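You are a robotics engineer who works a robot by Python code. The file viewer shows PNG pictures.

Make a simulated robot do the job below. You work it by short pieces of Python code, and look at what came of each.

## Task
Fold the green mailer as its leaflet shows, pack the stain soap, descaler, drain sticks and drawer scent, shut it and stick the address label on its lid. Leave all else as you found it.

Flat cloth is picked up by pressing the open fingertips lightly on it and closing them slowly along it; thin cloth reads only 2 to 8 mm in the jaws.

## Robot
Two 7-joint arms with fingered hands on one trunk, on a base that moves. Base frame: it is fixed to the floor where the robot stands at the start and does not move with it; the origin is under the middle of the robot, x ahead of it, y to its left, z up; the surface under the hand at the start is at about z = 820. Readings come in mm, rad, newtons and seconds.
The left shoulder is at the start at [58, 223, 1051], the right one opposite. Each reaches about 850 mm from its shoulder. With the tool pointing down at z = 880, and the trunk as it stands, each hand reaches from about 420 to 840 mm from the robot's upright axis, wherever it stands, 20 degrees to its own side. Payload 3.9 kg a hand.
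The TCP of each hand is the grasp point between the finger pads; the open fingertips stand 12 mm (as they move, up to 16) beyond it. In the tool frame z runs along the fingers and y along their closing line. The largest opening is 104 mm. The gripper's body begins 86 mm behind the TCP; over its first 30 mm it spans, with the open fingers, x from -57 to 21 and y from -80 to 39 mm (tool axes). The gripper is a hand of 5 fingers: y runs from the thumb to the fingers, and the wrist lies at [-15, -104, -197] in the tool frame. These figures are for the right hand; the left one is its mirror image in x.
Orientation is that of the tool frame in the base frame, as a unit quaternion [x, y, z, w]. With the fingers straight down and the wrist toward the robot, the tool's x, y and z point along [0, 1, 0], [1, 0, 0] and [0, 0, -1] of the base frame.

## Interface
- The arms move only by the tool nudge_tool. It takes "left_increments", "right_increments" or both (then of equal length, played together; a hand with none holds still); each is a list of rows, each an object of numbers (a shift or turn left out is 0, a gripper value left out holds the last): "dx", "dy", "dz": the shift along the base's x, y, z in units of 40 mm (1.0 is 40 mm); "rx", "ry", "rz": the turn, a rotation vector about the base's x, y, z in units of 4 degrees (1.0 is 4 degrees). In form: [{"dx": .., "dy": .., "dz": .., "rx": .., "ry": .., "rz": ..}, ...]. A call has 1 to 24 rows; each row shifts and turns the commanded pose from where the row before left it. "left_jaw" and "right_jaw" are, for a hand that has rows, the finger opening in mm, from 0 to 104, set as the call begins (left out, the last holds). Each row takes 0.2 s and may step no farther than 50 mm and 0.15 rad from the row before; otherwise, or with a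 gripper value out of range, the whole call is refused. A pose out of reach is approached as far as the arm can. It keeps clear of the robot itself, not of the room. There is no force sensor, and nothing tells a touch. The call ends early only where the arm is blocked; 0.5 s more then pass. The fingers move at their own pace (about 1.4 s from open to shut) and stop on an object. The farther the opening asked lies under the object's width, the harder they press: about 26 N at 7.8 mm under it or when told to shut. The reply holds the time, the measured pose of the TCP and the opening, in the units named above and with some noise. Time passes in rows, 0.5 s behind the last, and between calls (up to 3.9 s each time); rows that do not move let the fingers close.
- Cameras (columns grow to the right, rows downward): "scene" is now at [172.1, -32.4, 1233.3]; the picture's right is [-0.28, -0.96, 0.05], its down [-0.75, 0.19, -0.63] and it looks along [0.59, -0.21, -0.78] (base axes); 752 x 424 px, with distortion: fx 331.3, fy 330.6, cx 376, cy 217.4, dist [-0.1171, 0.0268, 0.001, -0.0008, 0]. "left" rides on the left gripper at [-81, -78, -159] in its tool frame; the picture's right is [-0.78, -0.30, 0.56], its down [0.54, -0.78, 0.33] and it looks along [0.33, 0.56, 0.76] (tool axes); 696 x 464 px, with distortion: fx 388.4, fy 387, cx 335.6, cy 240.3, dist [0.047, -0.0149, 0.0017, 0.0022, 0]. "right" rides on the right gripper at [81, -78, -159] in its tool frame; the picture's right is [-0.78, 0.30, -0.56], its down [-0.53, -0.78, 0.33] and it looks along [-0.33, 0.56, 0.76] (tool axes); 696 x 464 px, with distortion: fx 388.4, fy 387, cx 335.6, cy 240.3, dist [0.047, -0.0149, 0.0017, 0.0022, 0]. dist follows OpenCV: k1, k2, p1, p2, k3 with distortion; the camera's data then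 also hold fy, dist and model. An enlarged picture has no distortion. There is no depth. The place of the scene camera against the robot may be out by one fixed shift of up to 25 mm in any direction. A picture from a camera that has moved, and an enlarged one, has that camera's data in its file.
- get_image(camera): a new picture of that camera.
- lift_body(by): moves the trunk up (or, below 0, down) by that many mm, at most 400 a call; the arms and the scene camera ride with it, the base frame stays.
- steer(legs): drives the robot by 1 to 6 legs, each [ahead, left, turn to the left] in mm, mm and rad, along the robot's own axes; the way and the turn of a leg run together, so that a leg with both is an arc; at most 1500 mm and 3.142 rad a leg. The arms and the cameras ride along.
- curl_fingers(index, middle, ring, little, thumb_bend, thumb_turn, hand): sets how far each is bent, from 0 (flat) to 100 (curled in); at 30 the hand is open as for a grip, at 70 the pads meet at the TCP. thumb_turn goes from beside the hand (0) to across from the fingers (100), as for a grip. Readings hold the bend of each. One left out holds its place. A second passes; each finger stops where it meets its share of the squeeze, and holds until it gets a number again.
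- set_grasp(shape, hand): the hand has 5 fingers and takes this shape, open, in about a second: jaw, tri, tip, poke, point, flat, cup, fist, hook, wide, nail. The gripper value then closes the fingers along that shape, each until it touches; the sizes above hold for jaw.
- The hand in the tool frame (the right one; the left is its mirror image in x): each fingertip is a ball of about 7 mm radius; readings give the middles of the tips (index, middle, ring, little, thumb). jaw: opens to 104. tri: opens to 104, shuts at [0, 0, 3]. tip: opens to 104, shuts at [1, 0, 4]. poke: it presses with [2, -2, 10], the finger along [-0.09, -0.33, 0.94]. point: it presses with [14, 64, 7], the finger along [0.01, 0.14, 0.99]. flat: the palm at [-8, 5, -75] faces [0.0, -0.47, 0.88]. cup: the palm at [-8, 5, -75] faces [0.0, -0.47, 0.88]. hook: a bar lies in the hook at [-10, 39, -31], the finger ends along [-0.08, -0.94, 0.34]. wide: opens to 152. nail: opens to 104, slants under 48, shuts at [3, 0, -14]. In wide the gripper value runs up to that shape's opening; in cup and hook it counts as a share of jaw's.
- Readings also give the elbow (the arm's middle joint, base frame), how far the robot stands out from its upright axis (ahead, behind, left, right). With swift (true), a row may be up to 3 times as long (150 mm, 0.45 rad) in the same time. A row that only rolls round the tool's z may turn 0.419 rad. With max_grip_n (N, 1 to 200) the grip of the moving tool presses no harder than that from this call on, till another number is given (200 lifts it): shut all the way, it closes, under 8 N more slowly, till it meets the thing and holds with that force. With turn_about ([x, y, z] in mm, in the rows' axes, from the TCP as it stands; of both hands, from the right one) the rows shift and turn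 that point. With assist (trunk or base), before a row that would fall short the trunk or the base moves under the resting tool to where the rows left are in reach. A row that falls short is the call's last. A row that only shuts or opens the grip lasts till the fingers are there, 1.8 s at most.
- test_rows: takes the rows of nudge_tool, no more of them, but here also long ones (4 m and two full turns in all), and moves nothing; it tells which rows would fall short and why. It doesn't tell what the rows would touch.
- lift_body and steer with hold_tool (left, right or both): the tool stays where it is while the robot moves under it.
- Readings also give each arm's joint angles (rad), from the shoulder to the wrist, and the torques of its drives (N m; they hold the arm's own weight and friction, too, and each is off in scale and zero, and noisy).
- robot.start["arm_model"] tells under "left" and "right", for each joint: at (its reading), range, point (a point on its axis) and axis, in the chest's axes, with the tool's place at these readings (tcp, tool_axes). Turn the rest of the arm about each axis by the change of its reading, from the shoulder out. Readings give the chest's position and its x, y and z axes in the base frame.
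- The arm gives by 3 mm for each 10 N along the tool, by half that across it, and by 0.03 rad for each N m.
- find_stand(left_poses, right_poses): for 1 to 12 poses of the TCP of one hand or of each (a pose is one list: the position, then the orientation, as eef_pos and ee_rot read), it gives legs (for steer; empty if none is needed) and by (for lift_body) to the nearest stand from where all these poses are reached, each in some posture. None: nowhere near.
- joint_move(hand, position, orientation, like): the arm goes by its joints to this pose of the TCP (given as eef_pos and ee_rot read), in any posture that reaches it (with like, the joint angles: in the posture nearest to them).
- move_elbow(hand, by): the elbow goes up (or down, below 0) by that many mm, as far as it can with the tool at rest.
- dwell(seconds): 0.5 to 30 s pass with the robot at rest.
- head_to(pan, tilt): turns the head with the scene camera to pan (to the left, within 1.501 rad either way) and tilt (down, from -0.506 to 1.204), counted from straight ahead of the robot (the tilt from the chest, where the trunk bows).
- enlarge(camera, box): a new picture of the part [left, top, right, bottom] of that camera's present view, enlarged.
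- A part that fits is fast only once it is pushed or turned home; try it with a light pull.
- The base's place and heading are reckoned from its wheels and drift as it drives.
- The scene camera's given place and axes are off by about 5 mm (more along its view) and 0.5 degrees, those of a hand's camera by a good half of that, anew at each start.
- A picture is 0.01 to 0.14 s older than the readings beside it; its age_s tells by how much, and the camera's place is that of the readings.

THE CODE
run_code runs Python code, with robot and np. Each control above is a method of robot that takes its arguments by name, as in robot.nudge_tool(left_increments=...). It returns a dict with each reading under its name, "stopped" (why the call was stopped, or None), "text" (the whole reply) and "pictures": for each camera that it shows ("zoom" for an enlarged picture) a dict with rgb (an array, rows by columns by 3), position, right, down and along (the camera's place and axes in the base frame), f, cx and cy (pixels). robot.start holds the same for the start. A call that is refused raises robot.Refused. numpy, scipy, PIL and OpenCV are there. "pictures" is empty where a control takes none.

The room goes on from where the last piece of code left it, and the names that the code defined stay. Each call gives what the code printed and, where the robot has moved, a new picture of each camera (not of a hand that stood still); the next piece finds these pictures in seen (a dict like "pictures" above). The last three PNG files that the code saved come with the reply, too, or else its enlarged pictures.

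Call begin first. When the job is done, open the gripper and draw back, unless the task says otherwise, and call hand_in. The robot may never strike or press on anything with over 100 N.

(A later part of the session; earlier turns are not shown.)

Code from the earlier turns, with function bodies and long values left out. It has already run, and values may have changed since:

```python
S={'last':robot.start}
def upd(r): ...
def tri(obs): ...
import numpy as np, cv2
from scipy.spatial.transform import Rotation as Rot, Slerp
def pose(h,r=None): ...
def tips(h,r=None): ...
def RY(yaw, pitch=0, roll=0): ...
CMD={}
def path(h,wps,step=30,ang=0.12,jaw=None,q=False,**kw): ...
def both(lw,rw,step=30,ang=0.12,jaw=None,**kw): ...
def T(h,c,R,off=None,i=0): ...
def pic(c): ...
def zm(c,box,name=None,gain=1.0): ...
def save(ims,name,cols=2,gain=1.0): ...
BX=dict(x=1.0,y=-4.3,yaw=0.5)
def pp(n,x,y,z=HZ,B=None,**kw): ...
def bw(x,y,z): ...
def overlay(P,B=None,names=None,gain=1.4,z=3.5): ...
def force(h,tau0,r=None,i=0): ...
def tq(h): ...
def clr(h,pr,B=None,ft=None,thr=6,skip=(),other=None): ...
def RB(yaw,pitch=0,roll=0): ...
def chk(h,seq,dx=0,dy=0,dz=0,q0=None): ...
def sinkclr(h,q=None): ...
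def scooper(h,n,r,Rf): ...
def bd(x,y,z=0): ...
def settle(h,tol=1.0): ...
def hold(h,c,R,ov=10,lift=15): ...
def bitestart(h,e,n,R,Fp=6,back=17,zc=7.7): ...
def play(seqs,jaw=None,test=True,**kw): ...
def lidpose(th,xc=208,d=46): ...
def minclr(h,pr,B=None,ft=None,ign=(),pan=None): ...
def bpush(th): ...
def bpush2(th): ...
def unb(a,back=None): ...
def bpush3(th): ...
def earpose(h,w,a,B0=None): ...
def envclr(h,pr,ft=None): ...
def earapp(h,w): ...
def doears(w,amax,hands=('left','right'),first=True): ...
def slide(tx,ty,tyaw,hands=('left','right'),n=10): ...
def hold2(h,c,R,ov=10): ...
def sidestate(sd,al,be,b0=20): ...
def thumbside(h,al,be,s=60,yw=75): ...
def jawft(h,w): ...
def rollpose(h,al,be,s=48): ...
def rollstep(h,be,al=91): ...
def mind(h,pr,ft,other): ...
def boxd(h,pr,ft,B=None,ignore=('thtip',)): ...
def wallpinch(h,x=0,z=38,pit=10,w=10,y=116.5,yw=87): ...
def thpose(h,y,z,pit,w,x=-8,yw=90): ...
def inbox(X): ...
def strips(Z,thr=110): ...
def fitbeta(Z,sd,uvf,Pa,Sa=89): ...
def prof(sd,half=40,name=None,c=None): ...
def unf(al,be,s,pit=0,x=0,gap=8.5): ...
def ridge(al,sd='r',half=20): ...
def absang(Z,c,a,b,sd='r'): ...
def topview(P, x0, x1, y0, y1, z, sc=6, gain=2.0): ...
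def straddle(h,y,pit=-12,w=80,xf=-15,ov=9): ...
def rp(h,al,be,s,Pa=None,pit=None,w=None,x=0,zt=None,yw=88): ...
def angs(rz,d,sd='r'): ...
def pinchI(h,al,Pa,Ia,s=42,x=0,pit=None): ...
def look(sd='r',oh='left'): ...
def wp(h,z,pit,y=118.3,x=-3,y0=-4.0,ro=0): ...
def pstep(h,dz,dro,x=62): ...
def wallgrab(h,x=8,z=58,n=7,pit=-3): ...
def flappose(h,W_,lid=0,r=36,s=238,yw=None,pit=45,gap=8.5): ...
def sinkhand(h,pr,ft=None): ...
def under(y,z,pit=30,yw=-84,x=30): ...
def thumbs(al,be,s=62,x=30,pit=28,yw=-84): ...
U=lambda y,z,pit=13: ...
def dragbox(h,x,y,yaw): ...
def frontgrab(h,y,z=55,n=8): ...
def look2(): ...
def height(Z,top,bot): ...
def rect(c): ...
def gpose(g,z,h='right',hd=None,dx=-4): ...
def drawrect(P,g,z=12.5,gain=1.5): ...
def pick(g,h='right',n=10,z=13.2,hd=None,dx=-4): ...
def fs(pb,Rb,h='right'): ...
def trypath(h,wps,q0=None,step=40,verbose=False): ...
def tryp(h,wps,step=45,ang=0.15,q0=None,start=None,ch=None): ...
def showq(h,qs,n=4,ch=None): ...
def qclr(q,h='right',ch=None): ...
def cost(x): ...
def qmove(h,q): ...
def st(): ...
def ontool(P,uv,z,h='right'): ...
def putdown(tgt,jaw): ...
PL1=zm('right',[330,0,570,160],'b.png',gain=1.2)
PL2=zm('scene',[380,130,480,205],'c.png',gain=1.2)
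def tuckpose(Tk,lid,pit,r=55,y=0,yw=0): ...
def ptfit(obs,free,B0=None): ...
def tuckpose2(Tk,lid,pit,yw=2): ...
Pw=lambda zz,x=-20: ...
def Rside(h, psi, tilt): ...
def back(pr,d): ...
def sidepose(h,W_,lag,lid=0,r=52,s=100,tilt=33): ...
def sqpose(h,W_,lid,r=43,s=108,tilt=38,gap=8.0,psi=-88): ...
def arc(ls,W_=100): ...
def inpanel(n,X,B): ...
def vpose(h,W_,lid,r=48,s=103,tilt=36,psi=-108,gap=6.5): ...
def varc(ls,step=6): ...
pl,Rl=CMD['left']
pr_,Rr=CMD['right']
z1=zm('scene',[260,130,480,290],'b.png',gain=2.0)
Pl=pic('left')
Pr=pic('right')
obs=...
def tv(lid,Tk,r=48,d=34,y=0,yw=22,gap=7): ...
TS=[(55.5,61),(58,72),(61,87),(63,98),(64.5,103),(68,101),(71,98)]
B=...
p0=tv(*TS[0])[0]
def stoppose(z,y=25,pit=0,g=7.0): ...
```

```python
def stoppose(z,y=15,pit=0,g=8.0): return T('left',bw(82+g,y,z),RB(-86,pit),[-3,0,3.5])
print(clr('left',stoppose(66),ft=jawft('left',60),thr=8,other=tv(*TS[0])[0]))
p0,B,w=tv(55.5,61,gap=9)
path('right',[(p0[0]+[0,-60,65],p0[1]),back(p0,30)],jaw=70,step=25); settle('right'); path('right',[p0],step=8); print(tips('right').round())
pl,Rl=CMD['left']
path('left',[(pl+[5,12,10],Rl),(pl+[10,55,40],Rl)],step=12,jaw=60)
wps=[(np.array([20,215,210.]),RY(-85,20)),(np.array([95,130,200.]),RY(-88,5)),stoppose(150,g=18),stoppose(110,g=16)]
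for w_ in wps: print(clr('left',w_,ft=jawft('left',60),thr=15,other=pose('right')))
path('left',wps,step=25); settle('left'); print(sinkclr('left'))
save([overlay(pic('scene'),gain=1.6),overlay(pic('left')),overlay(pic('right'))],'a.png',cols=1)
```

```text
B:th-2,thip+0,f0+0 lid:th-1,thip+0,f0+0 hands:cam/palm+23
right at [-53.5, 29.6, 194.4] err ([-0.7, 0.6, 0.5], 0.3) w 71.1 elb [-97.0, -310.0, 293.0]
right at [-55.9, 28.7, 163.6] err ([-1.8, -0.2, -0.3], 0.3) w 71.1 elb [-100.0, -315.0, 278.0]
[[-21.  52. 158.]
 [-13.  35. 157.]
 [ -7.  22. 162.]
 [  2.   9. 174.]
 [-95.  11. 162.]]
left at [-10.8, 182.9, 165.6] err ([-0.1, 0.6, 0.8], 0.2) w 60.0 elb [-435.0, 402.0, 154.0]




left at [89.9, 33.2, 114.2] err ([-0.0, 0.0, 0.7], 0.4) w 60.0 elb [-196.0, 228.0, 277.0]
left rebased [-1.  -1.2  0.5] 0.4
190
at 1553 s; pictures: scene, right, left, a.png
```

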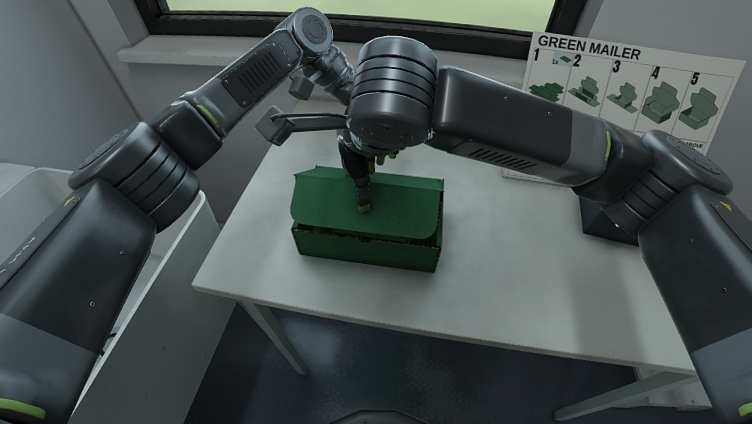

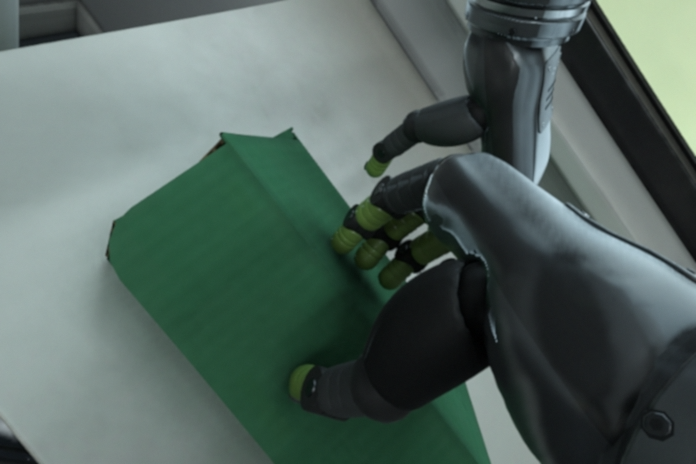

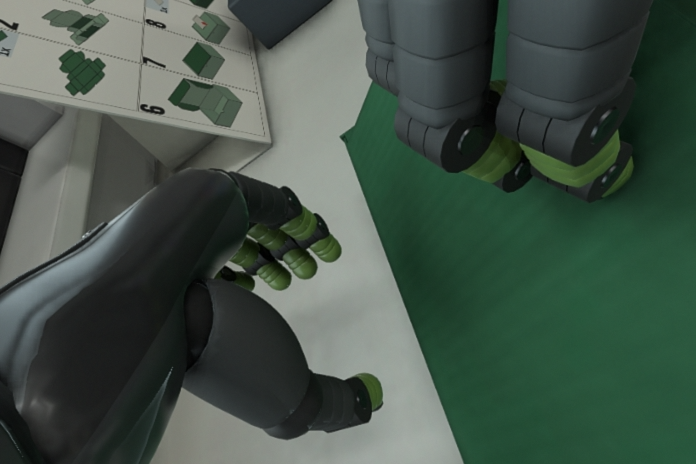

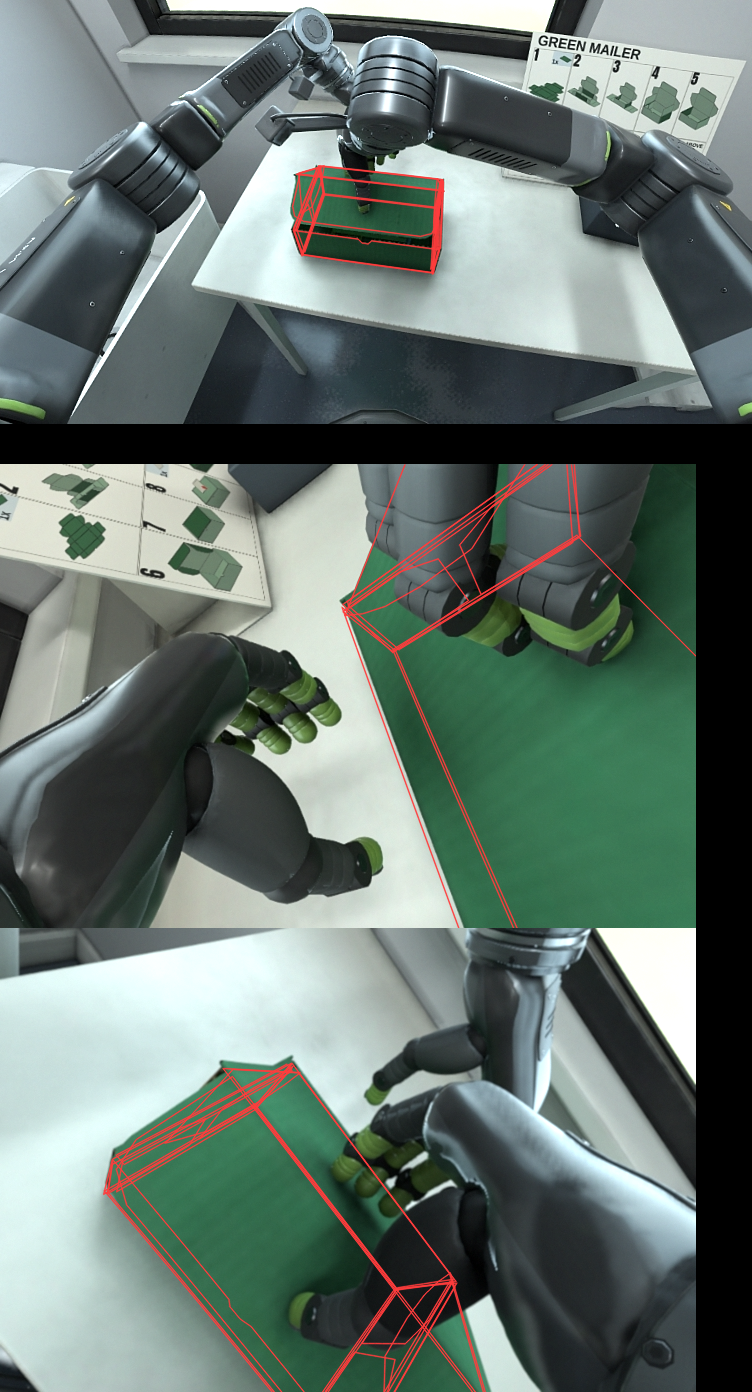

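```python
def stoppose(z,y=30,pit=0,g=8.0): return T('left',bw(82+g,y,z),RB(-86.7,pit),[-3,0,3.5])
for a in (TS[0],TS[-1]): print(clr('left',stoppose(64),tv(*a)[1],ft=jawft('left',90),thr=8,other=tv(*a)[0]))
path('left',[stoppose(105,g=16),stoppose(64,g=14)],jaw=90,step=12); settle('left')
path('left',[stoppose(64,g=7.5)],step=3); print(tips('left').round())
tr=tq('right'); tl=tq('left')
for a in TS[1:3]:
    pr,B,w=tv(*a); path('right',[pr],step=5,ang=0.05,jaw=round(w)); print(force('right',tr).round(1),force('left',tl).round(1))
z1=zm('scene',[260,130,480,290]); save([overlay(z1,B,gain=2),overlay(pic('left'),B),overlay(pic('right'),B)],'a.png',cols=1)
```

```text
B:th-2,thtip+0,f0+0 lid:th-2,f0+0,thip+1 Wl:thip+7
B:th-2,thtip+0,f0+0 lid:th-2,f0+0,thip+1 Wl:thip+8
left at [90.1, 48.9, 67.4] err ([2.7, 0.9, -0.1], 0.2) w 91.2 elb [-202.0, 232.0, 258.0]
left rebased [2.7 0.7 0.2] 0.2
left at [80.2, 48.4, 67.3] err ([-0.7, 0.6, -0.2], 0.2) w 91.2 elb [-207.0, 246.0, 256.0]
[[ 80.  -4.  64.]
 [ 96.  -3.  64.]
 [112.  -2.  67.]
 [128.   1.  83.]
 [ 75. 101.  65.]]
right at [-56.1, 28.1, 151.5] err ([0.3, 0.2, -0.8], 0.4) w 69.0 elb [-102.0, -320.0, 272.0]
[-1.8 -0.2  1.4] [ 0.4  0.  -0.4]
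right at [-55.9, 26.5, 140.5] err ([0.7, -0.4, 0.1], 0.2) w 66.4 elb [-101.0, -315.0, 263.0]
[-3.7 -0.3  0.3] [ 1.  -0.4 -0.8]
at 1560 s; pictures: scene, right, left, a.png
```

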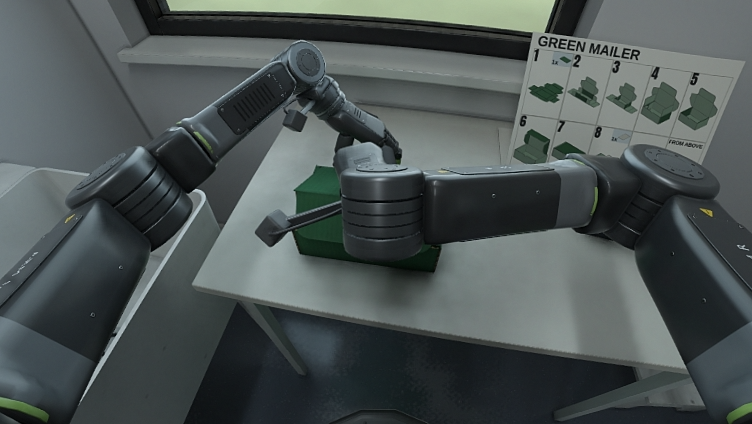

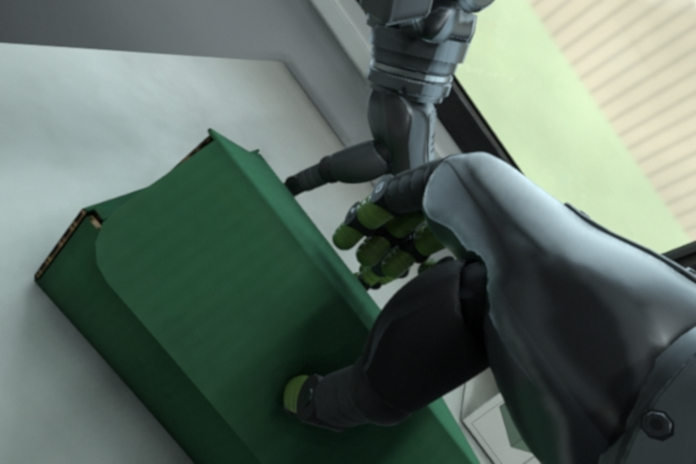

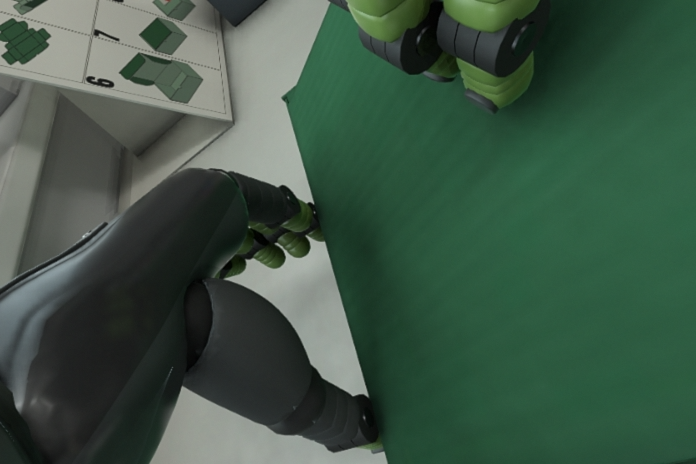

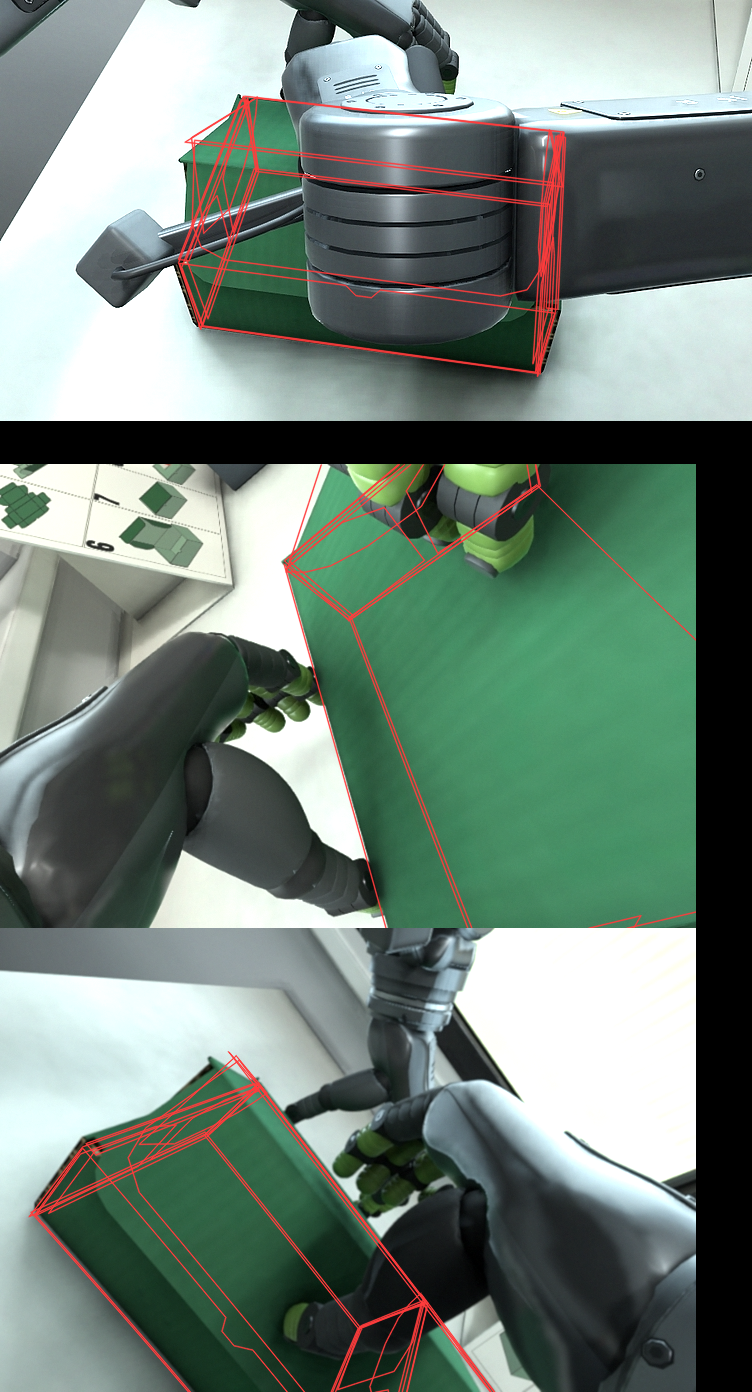

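```python
Pr=pic('right'); z3=zm('right',[20,110,320,350],'b.png',gain=2.2)
obs=[(z1,'F',-76.5,118.7,0,(195,326)),(z1,'F',-76.5,-118.7,0,(541,373)),(z1,'lid',303.5,111,0,(179,160)),(z1,'tuck',375,84,0,(222,287)),(z1,'tuck',375,-84,0,(515,321)),
(Pr,'F',-76.5,120,0,(35,279)),(Pr,'F',-155.5,120,0,(83,209)),(Pr,'lid',303.5,111,0,(211,130)),(Pr,'tuck',375,84,0,(109,288))]
B=ptfit(obs,['x','y','yaw','lid','tuck'],dict(BX,lid=66,tuck=78))
print((inpanel('tuck',tips('right')[4],B)-[303.5,0,0]).round(1),(inpanel('lid',tips('right')[:2],B)-[303.5,0,0]).round(1),inpanel('base',pp('tuck',375,0,0.5,B),B).round(1),S['last']['right_fingertips'])
save([overlay(z1,B,gain=2),overlay(Pr,B)],'a.png',cols=1)
```

```text
{'x': np.float64(-6.4), 'y': np.float64(13.8), 'yaw': np.float64(2.1), 'lid': np.float64(67.6), 'tuck': np.float64(75.8)} [7.0, -1.0, -4.0, -1.0, 7.0, -1.0, -0.0, -4.0, -18.0, -0.0, -0.0, 5.0, -1.0, 9.0, -1.0, 10.0, -1.0, -2.0]
[[ 38.1  -3.1 -12.2]] [[-32.1  34.9 -16.1]
 [-35.1  18.6 -20.2]] [[-99.5   0.   91.5]] [[6.1, 39.2, 4.0], [-10.9, 37.7, 3.2], [-26.4, 39.4, 0.3], [-42.3, 41.6, -12.0], [-0.5, -45.1, 2.2]]
at 1560 s; pictures: b.png, a.png
```

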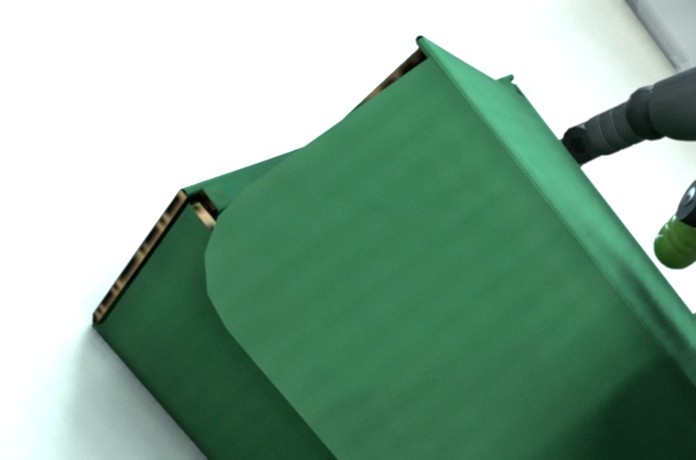

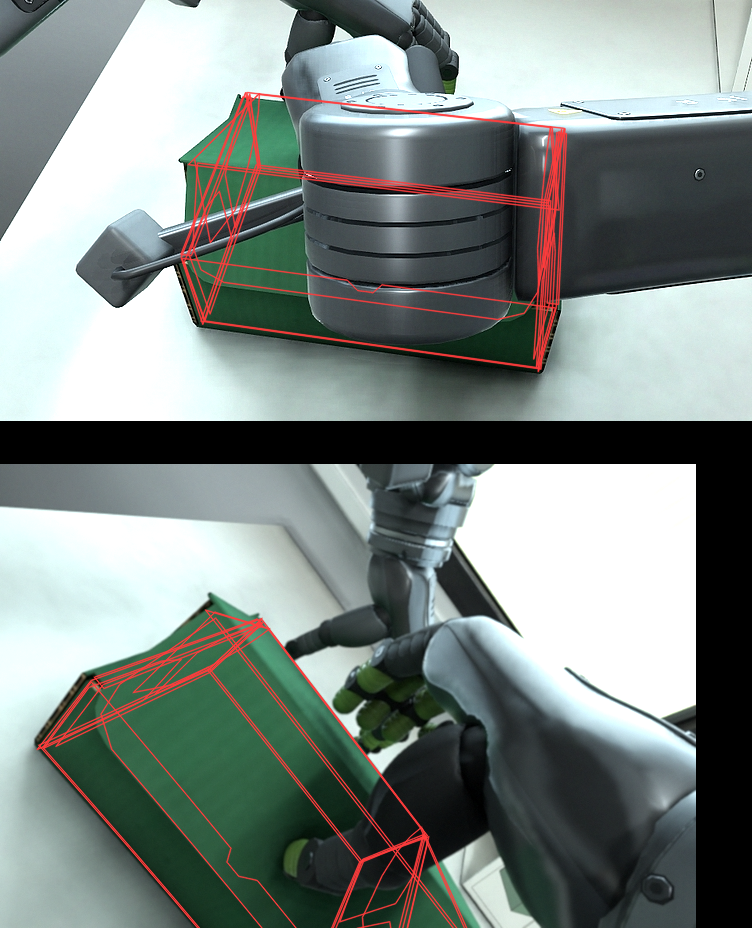

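```python
def thumbto(lid,Tk,r,it=2,R=None,gap=6.5):
    B=dict(BX,lid=lid,tuck=Tk); tgt=pp('tuck',303.5+r,-2,0.5-gap,B)
    for i in range(it):
        th=tips('right')[4]; p,R0=CMD['right']; R1=R if (R is not None and i==0) else R0
        loc=R0.inv().apply(th-p); d=tgt-(p+R1.apply(loc))
        if i>0 and np.linalg.norm(d)<1.2: break
        path('right',[(p+d,R1)],step=4,ang=0.04,q=True)
    print((lid,Tk),'thumb',inpanel('base',tips('right')[4],B).round(1),'tgt',inpanel('base',tgt,B).round(1),'index over lid',(inpanel('lid',tips('right')[:2],B)-[303.5,0,0]).round(1).tolist(),S['last']['right_fingertips'][4],force('right',tr).round(1))
    return B
B=thumbto(64,78,44,R=tv(62,87)[0][1])
B=thumbto(63.5,88,45,R=tv(63,92)[0][1])
z1=zm('scene',[260,130,480,290]); Pr=pic('right'); save([overlay(z1,B,gain=2),overlay(Pr,B,gain=2)],'a.png',cols=1)
```

```text
(64, 78) thumb [[-81.   -0.6 126.8]] tgt [[-83.1  -2.  125.8]] index over lid [[-31.2, 35.4, -9.7], [-33.8, 19.1, -14.1]] [-1.2, -38.6, 2.8] [-4.6 -2.1  0.3]
(63.5, 88) thumb [[-80.    0.7 120.6]] tgt [[-77.9  -2.  120.7]] index over lid [[-32.6, 34.0, -9.7], [-35.0, 17.7, -14.2]] [2.4, -40.3, 2.7] [-5.1 -0.3 -0.6]
at 1563 s; pictures: scene, right, a.png
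```

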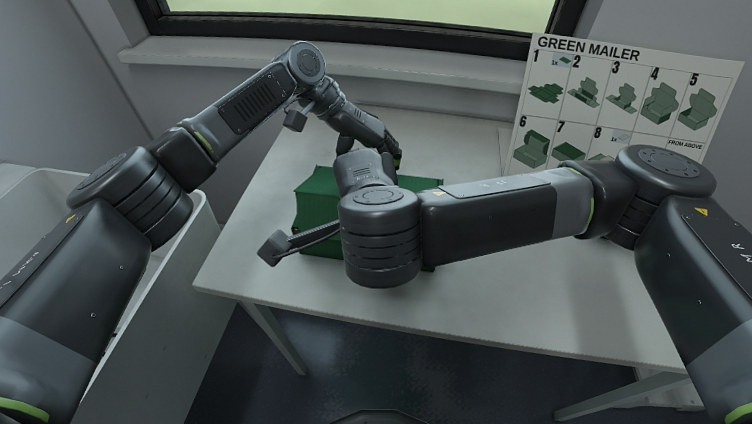

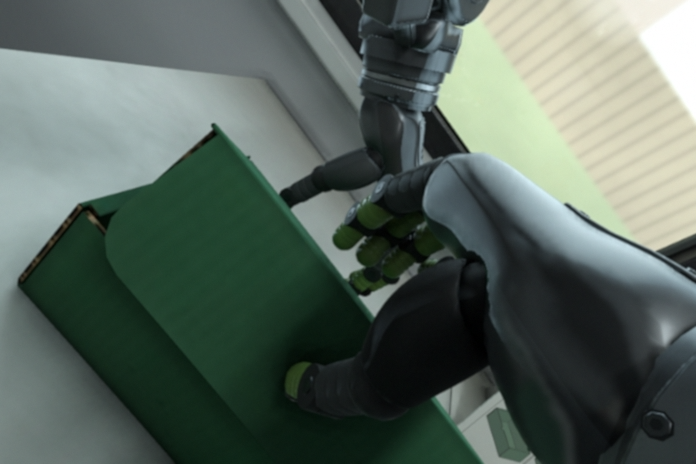

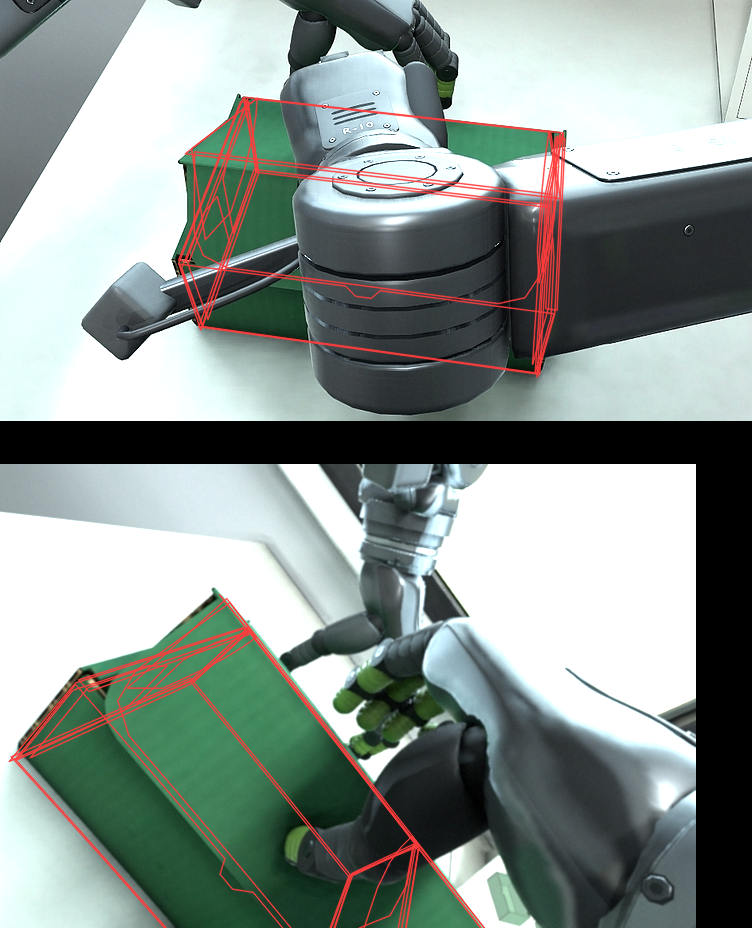

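```python
ims=[]
for a in [(64,93,40),(63,99,40)]:
    B=thumbto(*a); z3=zm('right',[0,110,330,330]); ims.append(overlay(z3,B,gain=2.5)); ims.append(np.clip(z3['rgb']*2.8,0,255).astype(np.uint8))
save(ims,'a.png',cols=2)
```

```text
(64, 93) thumb [[-70.3  -2.3 122.9]] tgt [[-73.   -2.  121.3]] index over lid [[-38.5, 32.1, -14.8], [-40.9, 15.8, -19.2]] [0.1, -37.9, 2.3] [-5.6  0.5  0.5]
(63, 99) thumb [[-68.6  -3.8 120.8]] tgt [[-68.8  -2.  121.4]] index over lid [[-41.2, 32.0, -13.4], [-43.5, 15.6, -17.8]] [-0.7, -39.8, 2.9] [-5.1  0.1 -0.6]
at 1566 s; pictures: scene, right, a.png
```

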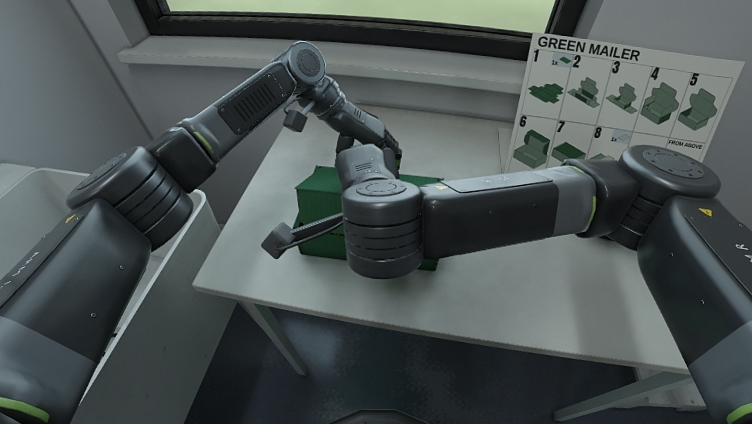

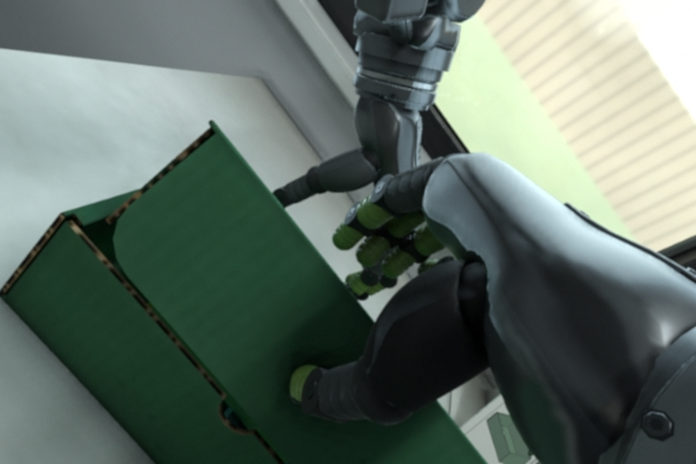

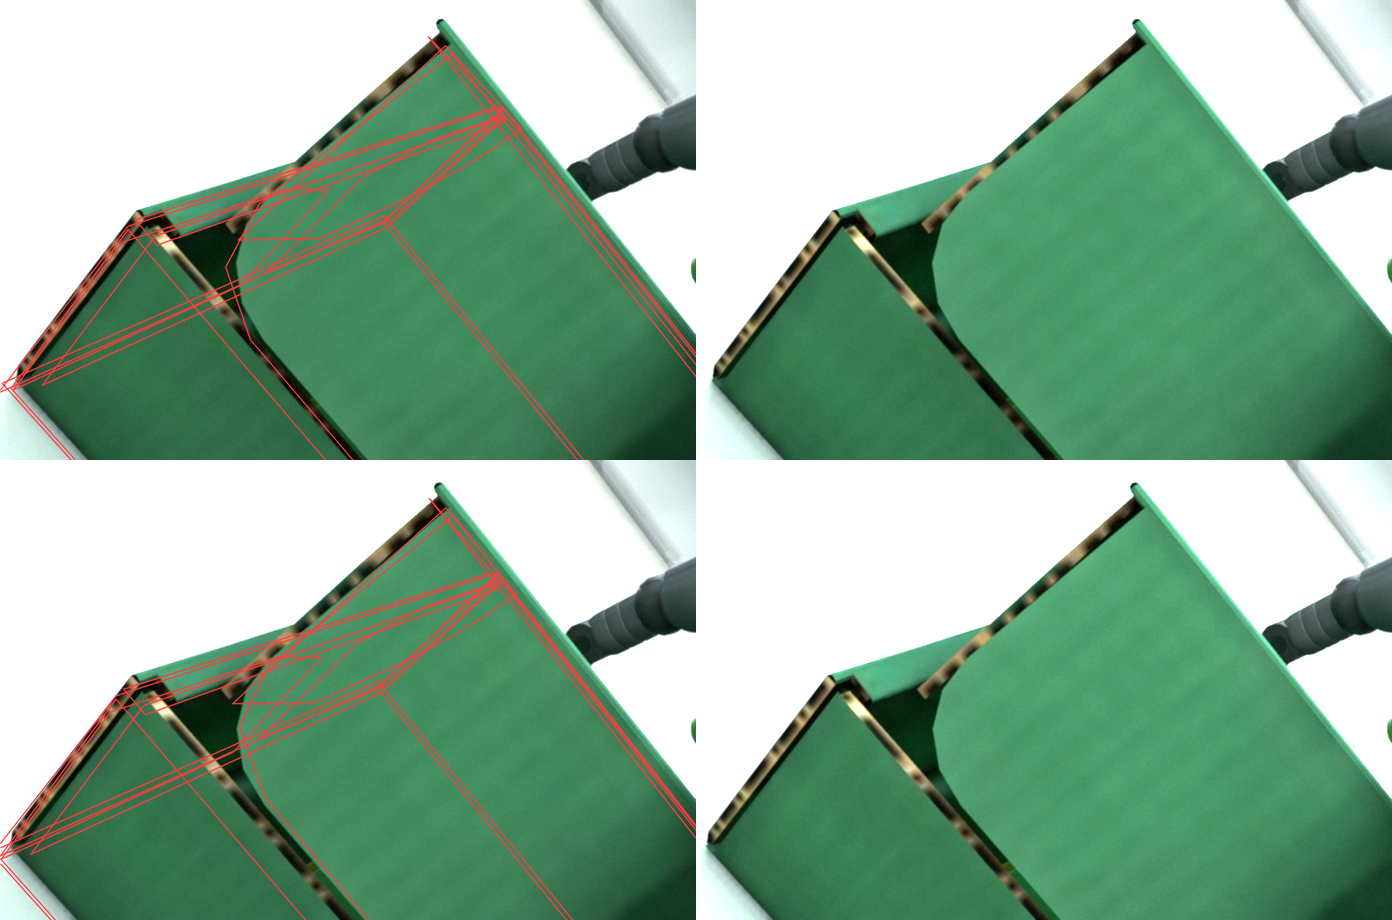

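```python
ims=[]
path('right',[(None,None)]*2,jaw=56,q=True)
for a in [(63,102,40),(67,102,40),(71,100,39)]:
    B=thumbto(*a); z3=zm('right',[0,110,330,330]); ims.append(np.clip(z3['rgb']*2.8,0,255).astype(np.uint8))
ims.append(overlay(z3,B,gain=2.5))
save(ims,'a.png',cols=2)
```

```text
(63, 102) thumb [[-66.9  -1.7 120.7]] tgt [[-66.9  -2.  120.3]] index over lid [[-39.2, 31.0, -9.4], [-42.3, 14.0, -14.8]] [0.3, -37.0, 3.6] [-5.4 -1.1  0.8]
(67, 102) thumb [[-68.4  -2.1 108.3]] tgt [[-69.4  -2.  109.9]] index over lid [[-43.7, 30.7, -4.6], [-47.2, 13.7, -9.8]] [-0.1, -36.2, 3.7] [-3.8 -0.8 -0.5]
(71, 100) thumb [[-72.   -2.8 101.4]] tgt [[-72.2  -2.  100.8]] index over lid [[-43.2, 29.7, -5.9], [-47.4, 12.8, -9.3]] [-0.1, -36.2, 3.7] [-2.5 -0.3  0.8]
at 1571 s; pictures: scene, right, a.png
```

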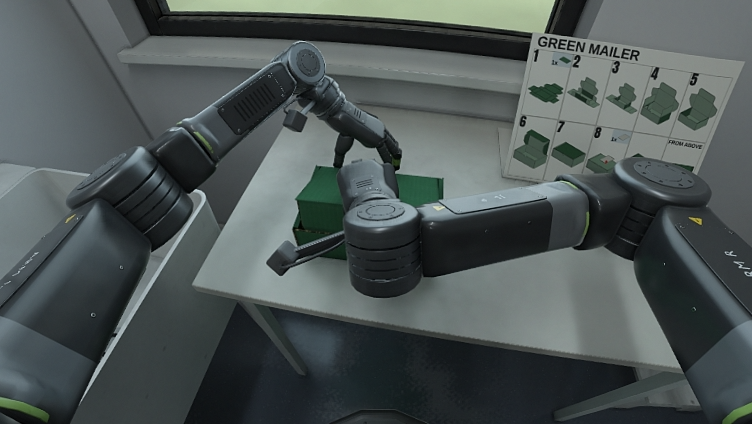

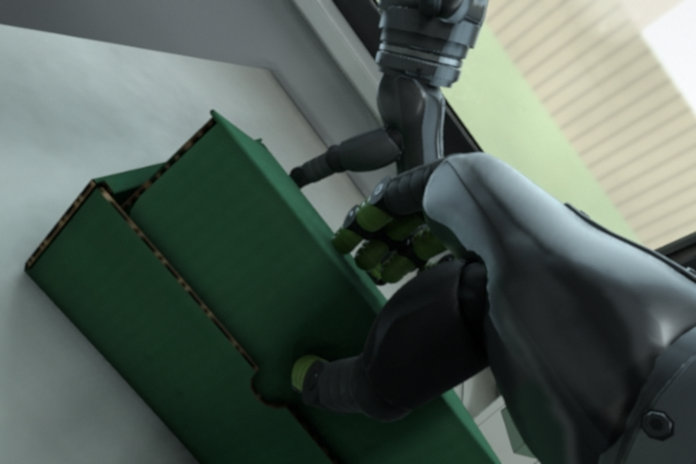

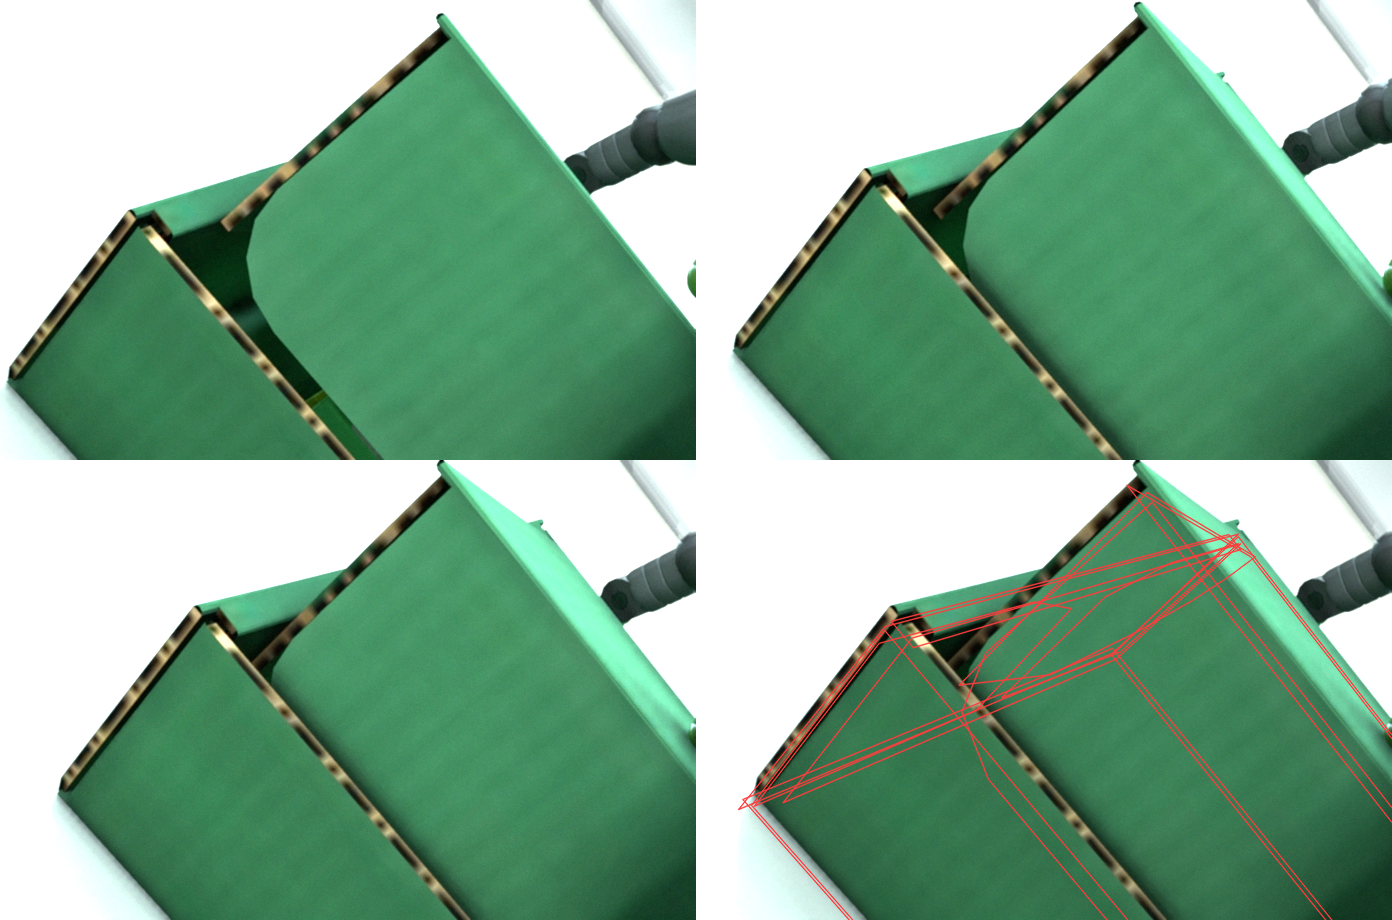

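```python
def lidpress(lid,d=38,y=15,pit=0,yw=15,ov=0,w=64):
    B=dict(BX,lid=lid); ft=jawft('right',w); return T('right',pp('lid',303.5-d,y,0.5-7+ov,B),RB(yw,pit),ft[1]*0.5+ft[0]*0.5),B
print(inpanel('lid',tips('right')[:2],dict(BX,lid=71))-[303.5,0,0])
a,B=lidpress(70,d=42,y=20,pit=12,yw=20); print(clr('right',a,dict(B,tuck=100),ft=jawft('right',64),thr=8,other=pose('left')))
for l in (80,88,93): b,B=lidpress(l,d=36,y=15,pit=3); print(clr('right',b,dict(B,tuck=92),ft=jawft('right',64),thr=8,other=pose('left')))
path('right',[a],step=5,ang=0.06,jaw=64); settle('right'); tr=tq('right')
for l in (76,82,87,91):
    b,B=lidpress(l,d=36,y=15,pit=3); path('right',[b],step=5,ang=0.06); print(force('right',tr).round(1),tips('right')[:3,2].round(1))
z3=zm('right',[0,110,330,330],'b.png',gain=2.5)
```

```text
[[-43.17  29.74  -5.91]
 [-47.39  12.83  -9.34]]
lid:f0tip-1,f1tip+1,f2tip+7
lid:f0tip-0,f1tip+0,f2tip+5
lid:f1tip-0,f0tip+0,f2tip+4
lid:f1tip-0,f0tip+0,f2tip+4
right at [-61.8, 20.1, 126.4] err ([-0.7, -1.1, 0.3], 0.6) w 61.5 elb [-105.0, -337.0, 253.0]
right at [-71.4, 20.4, 124.1] err ([1.2, 1.4, 0.2], 0.3) w 64.2 elb [-105.0, -315.0, 249.0]
[2.9 1.2 1.3] [122.2 121.8 124.8]
right at [-75.8, 20.0, 112.6] err ([0.5, 1.1, -0.2], 0.3) w 61.8 elb [-107.0, -319.0, 244.0]
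[2.2 1.2 1. ] [110.7 110.  113.4]
right at [-79.2, 17.8, 103.0] err ([-0.6, -1.0, -0.2], 0.4) w 61.3 elb [-106.0, -319.0, 246.0]
[-0.   0.5  2.7] [101.1 100.9 103.8]
right at [-78.6, 18.5, 95.2] err ([1.3, -0.2, -0.2], 0.3) w 60.9 elb [-106.0, -323.0, 241.0]
[-0.3 -0.3  2.8] [93.3 92.8 96. ]
at 1577 s; pictures: scene, right, b.png
```

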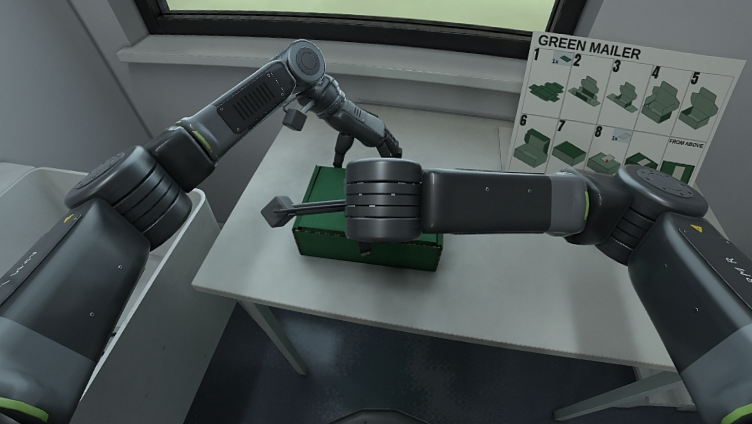

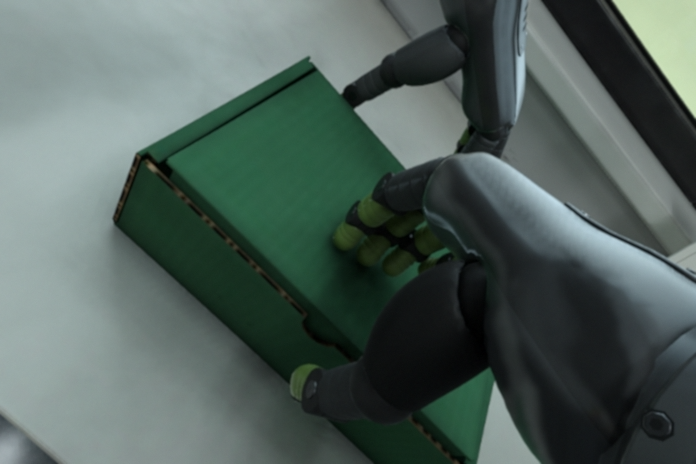

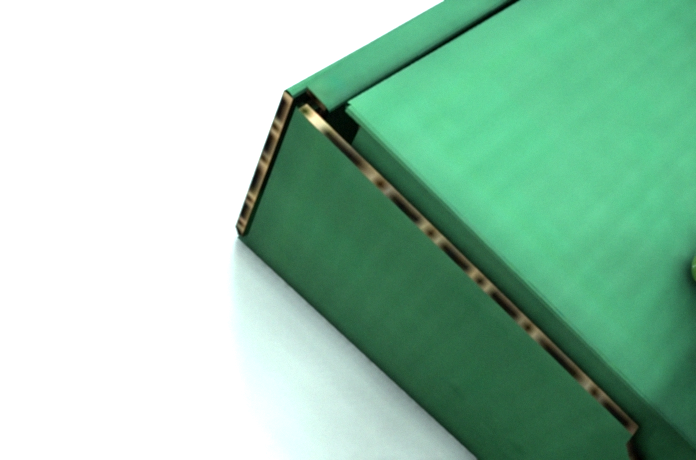

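```python
p,R=CMD['right']
for i in range(1,7):
    path('right',[(p-[0,0,2*i],R)],q=True); F=force('right',tr); print(F.round(1),tips('right')[:3,2].round(1))
    if F[2]>8: break
za=zm('right',[40,20,400,330]); 
path('right',[(p+[0,0,8],R)],step=4,q=True); path('right',[(p+[0,0,40],R)],step=10)
pl,Rl=CMD['left']; path('left',[(pl+[12,0,0],Rl),(pl+[15,10,70],Rl)],step=12)
zb=zm('right',[40,20,400,330]); save([za['rgb'],zb['rgb']],'a.png',cols=2,gain=2.0)
```

```text
[1.2 0.1 1.9] [91.2 91.1 93.9]
[ 0.1 -0.4  2.3] [90.  91.1 92.7]
[0.8 0.1 1.9] [87.2 87.  89.8]
[ 0.9 -0.1  2.6] [85.2 85.  87.9]
[ 0.3 -1.2  4.5] [84.7 84.6 87.5]
[ 0.8 -1.   8.2] [85.2 84.6 87.8]
right at [-78.7, 18.4, 134.9] err ([1.1, -0.3, -0.5], 0.4) w 61.1 elb [-104.0, -314.0, 255.0]
left at [95.1, 57.9, 138.1] err ([-0.8, 0.1, 0.6], 0.3) w 91.7 elb [-192.0, 233.0, 294.0]
at 1585 s; pictures: scene, right, left, a.png
```

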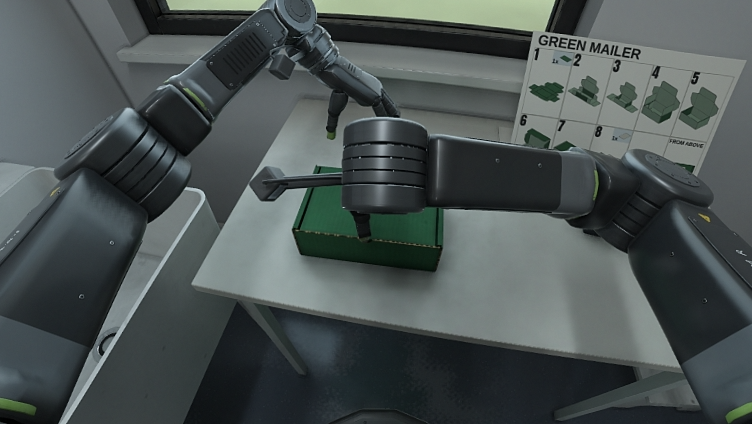

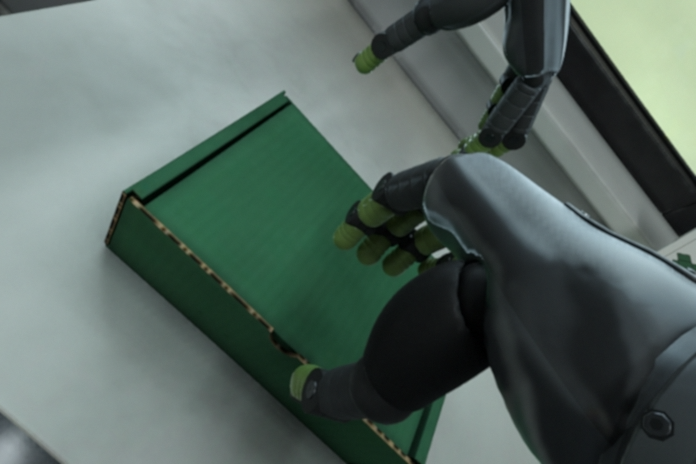

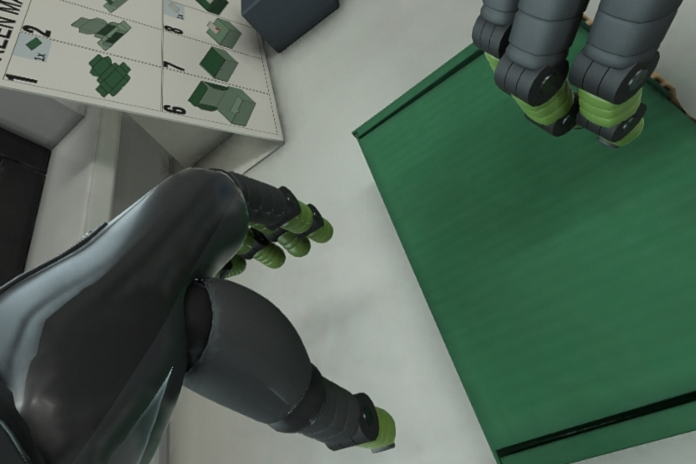

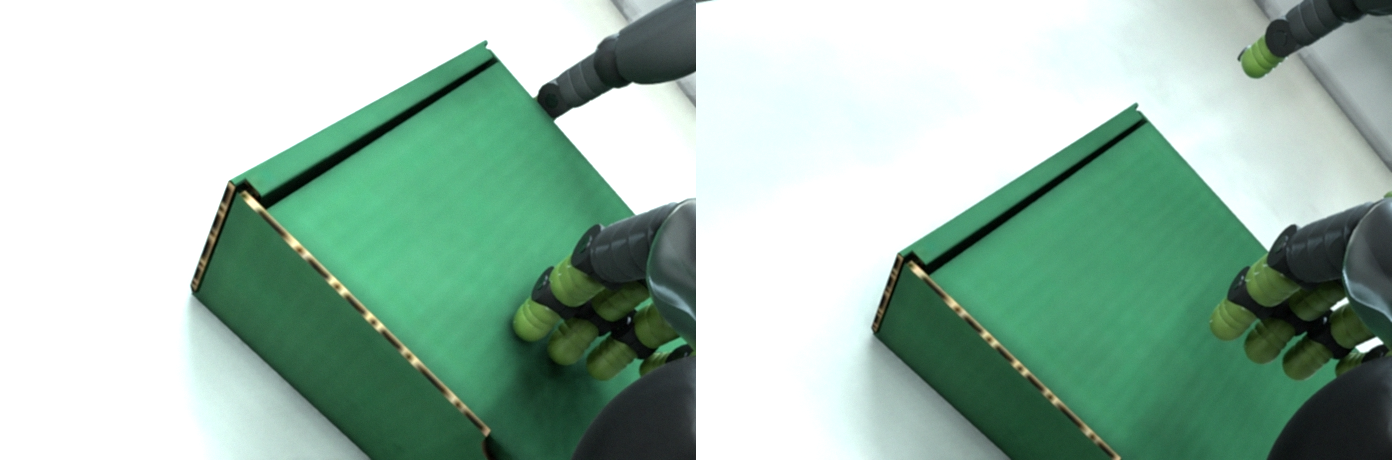

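```python
path('left',[(np.array([90,150,190.]),RY(-85,5)),(np.array([-20,260,220.]),RY(-55,12))],step=30,jaw=44)
path('right',[(np.array([-60,-60,170.]),RY(22,8)),(np.array([-60,-280,200.]),RY(28,12))],step=30)
LC=[]
for a,b in zip([(439,196),(483,410),(150,232),(132,-5)],[(223,124),(396,96),(518,272),(330,307)]):
    X,e=tri([(PL1,a),(PL2,b)]); LC.append(X); print(X.round(1),e)
LC=np.array(LC); print(np.linalg.norm(LC-np.roll(LC,-1,0),axis=1))
H=cv2.getPerspectiveTransform(np.float32([(460,201),(614,168),(623,284),(471,320)]),np.float32([(80,121.5),(80,-121.5),(-80,-121.5),(-80,121.5)]))
LL=cv2.perspectiveTransform(np.float32([[(528,203),(574,193),(582,279),(535,289)]]),H)[0]; print(LL.round(1),LL.mean(0))
Ps=pic('scene'); BX.update(lid=95,tuck=90); 
z1=zm('scene',[260,130,480,290],'b.png',gain=1.8)
```

```text
left at [-21.2, 261.0, 218.9] err ([-1.2, 1.0, -1.1], 0.2) w 43.8 elb [-372.0, 432.0, 286.0]
right at [-59.6, -278.9, 199.1] err ([0.4, 1.1, -0.9], 0.2) w 61.1 elb [-332.0, -616.0, 334.0]
[ 137.  -426.3   79.9] [0.1, 0.1]
[ 128.8 -502.2   79.6] [0.2, 0.2]
[  15.5 -489.5   79.8] [0.8, 0.8]
[  23.9 -414.1   79.7] [0.9, 0.9]
[ 76.29 114.03  75.78 113.77]
[[ 58.1  18.1]
 [ 58.1 -54.9]
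 [-60.  -56.5]
 [-58.7  18.8]] [ -0.63 -18.63]
at 1590 s; pictures: scene, right, left, b.png
```

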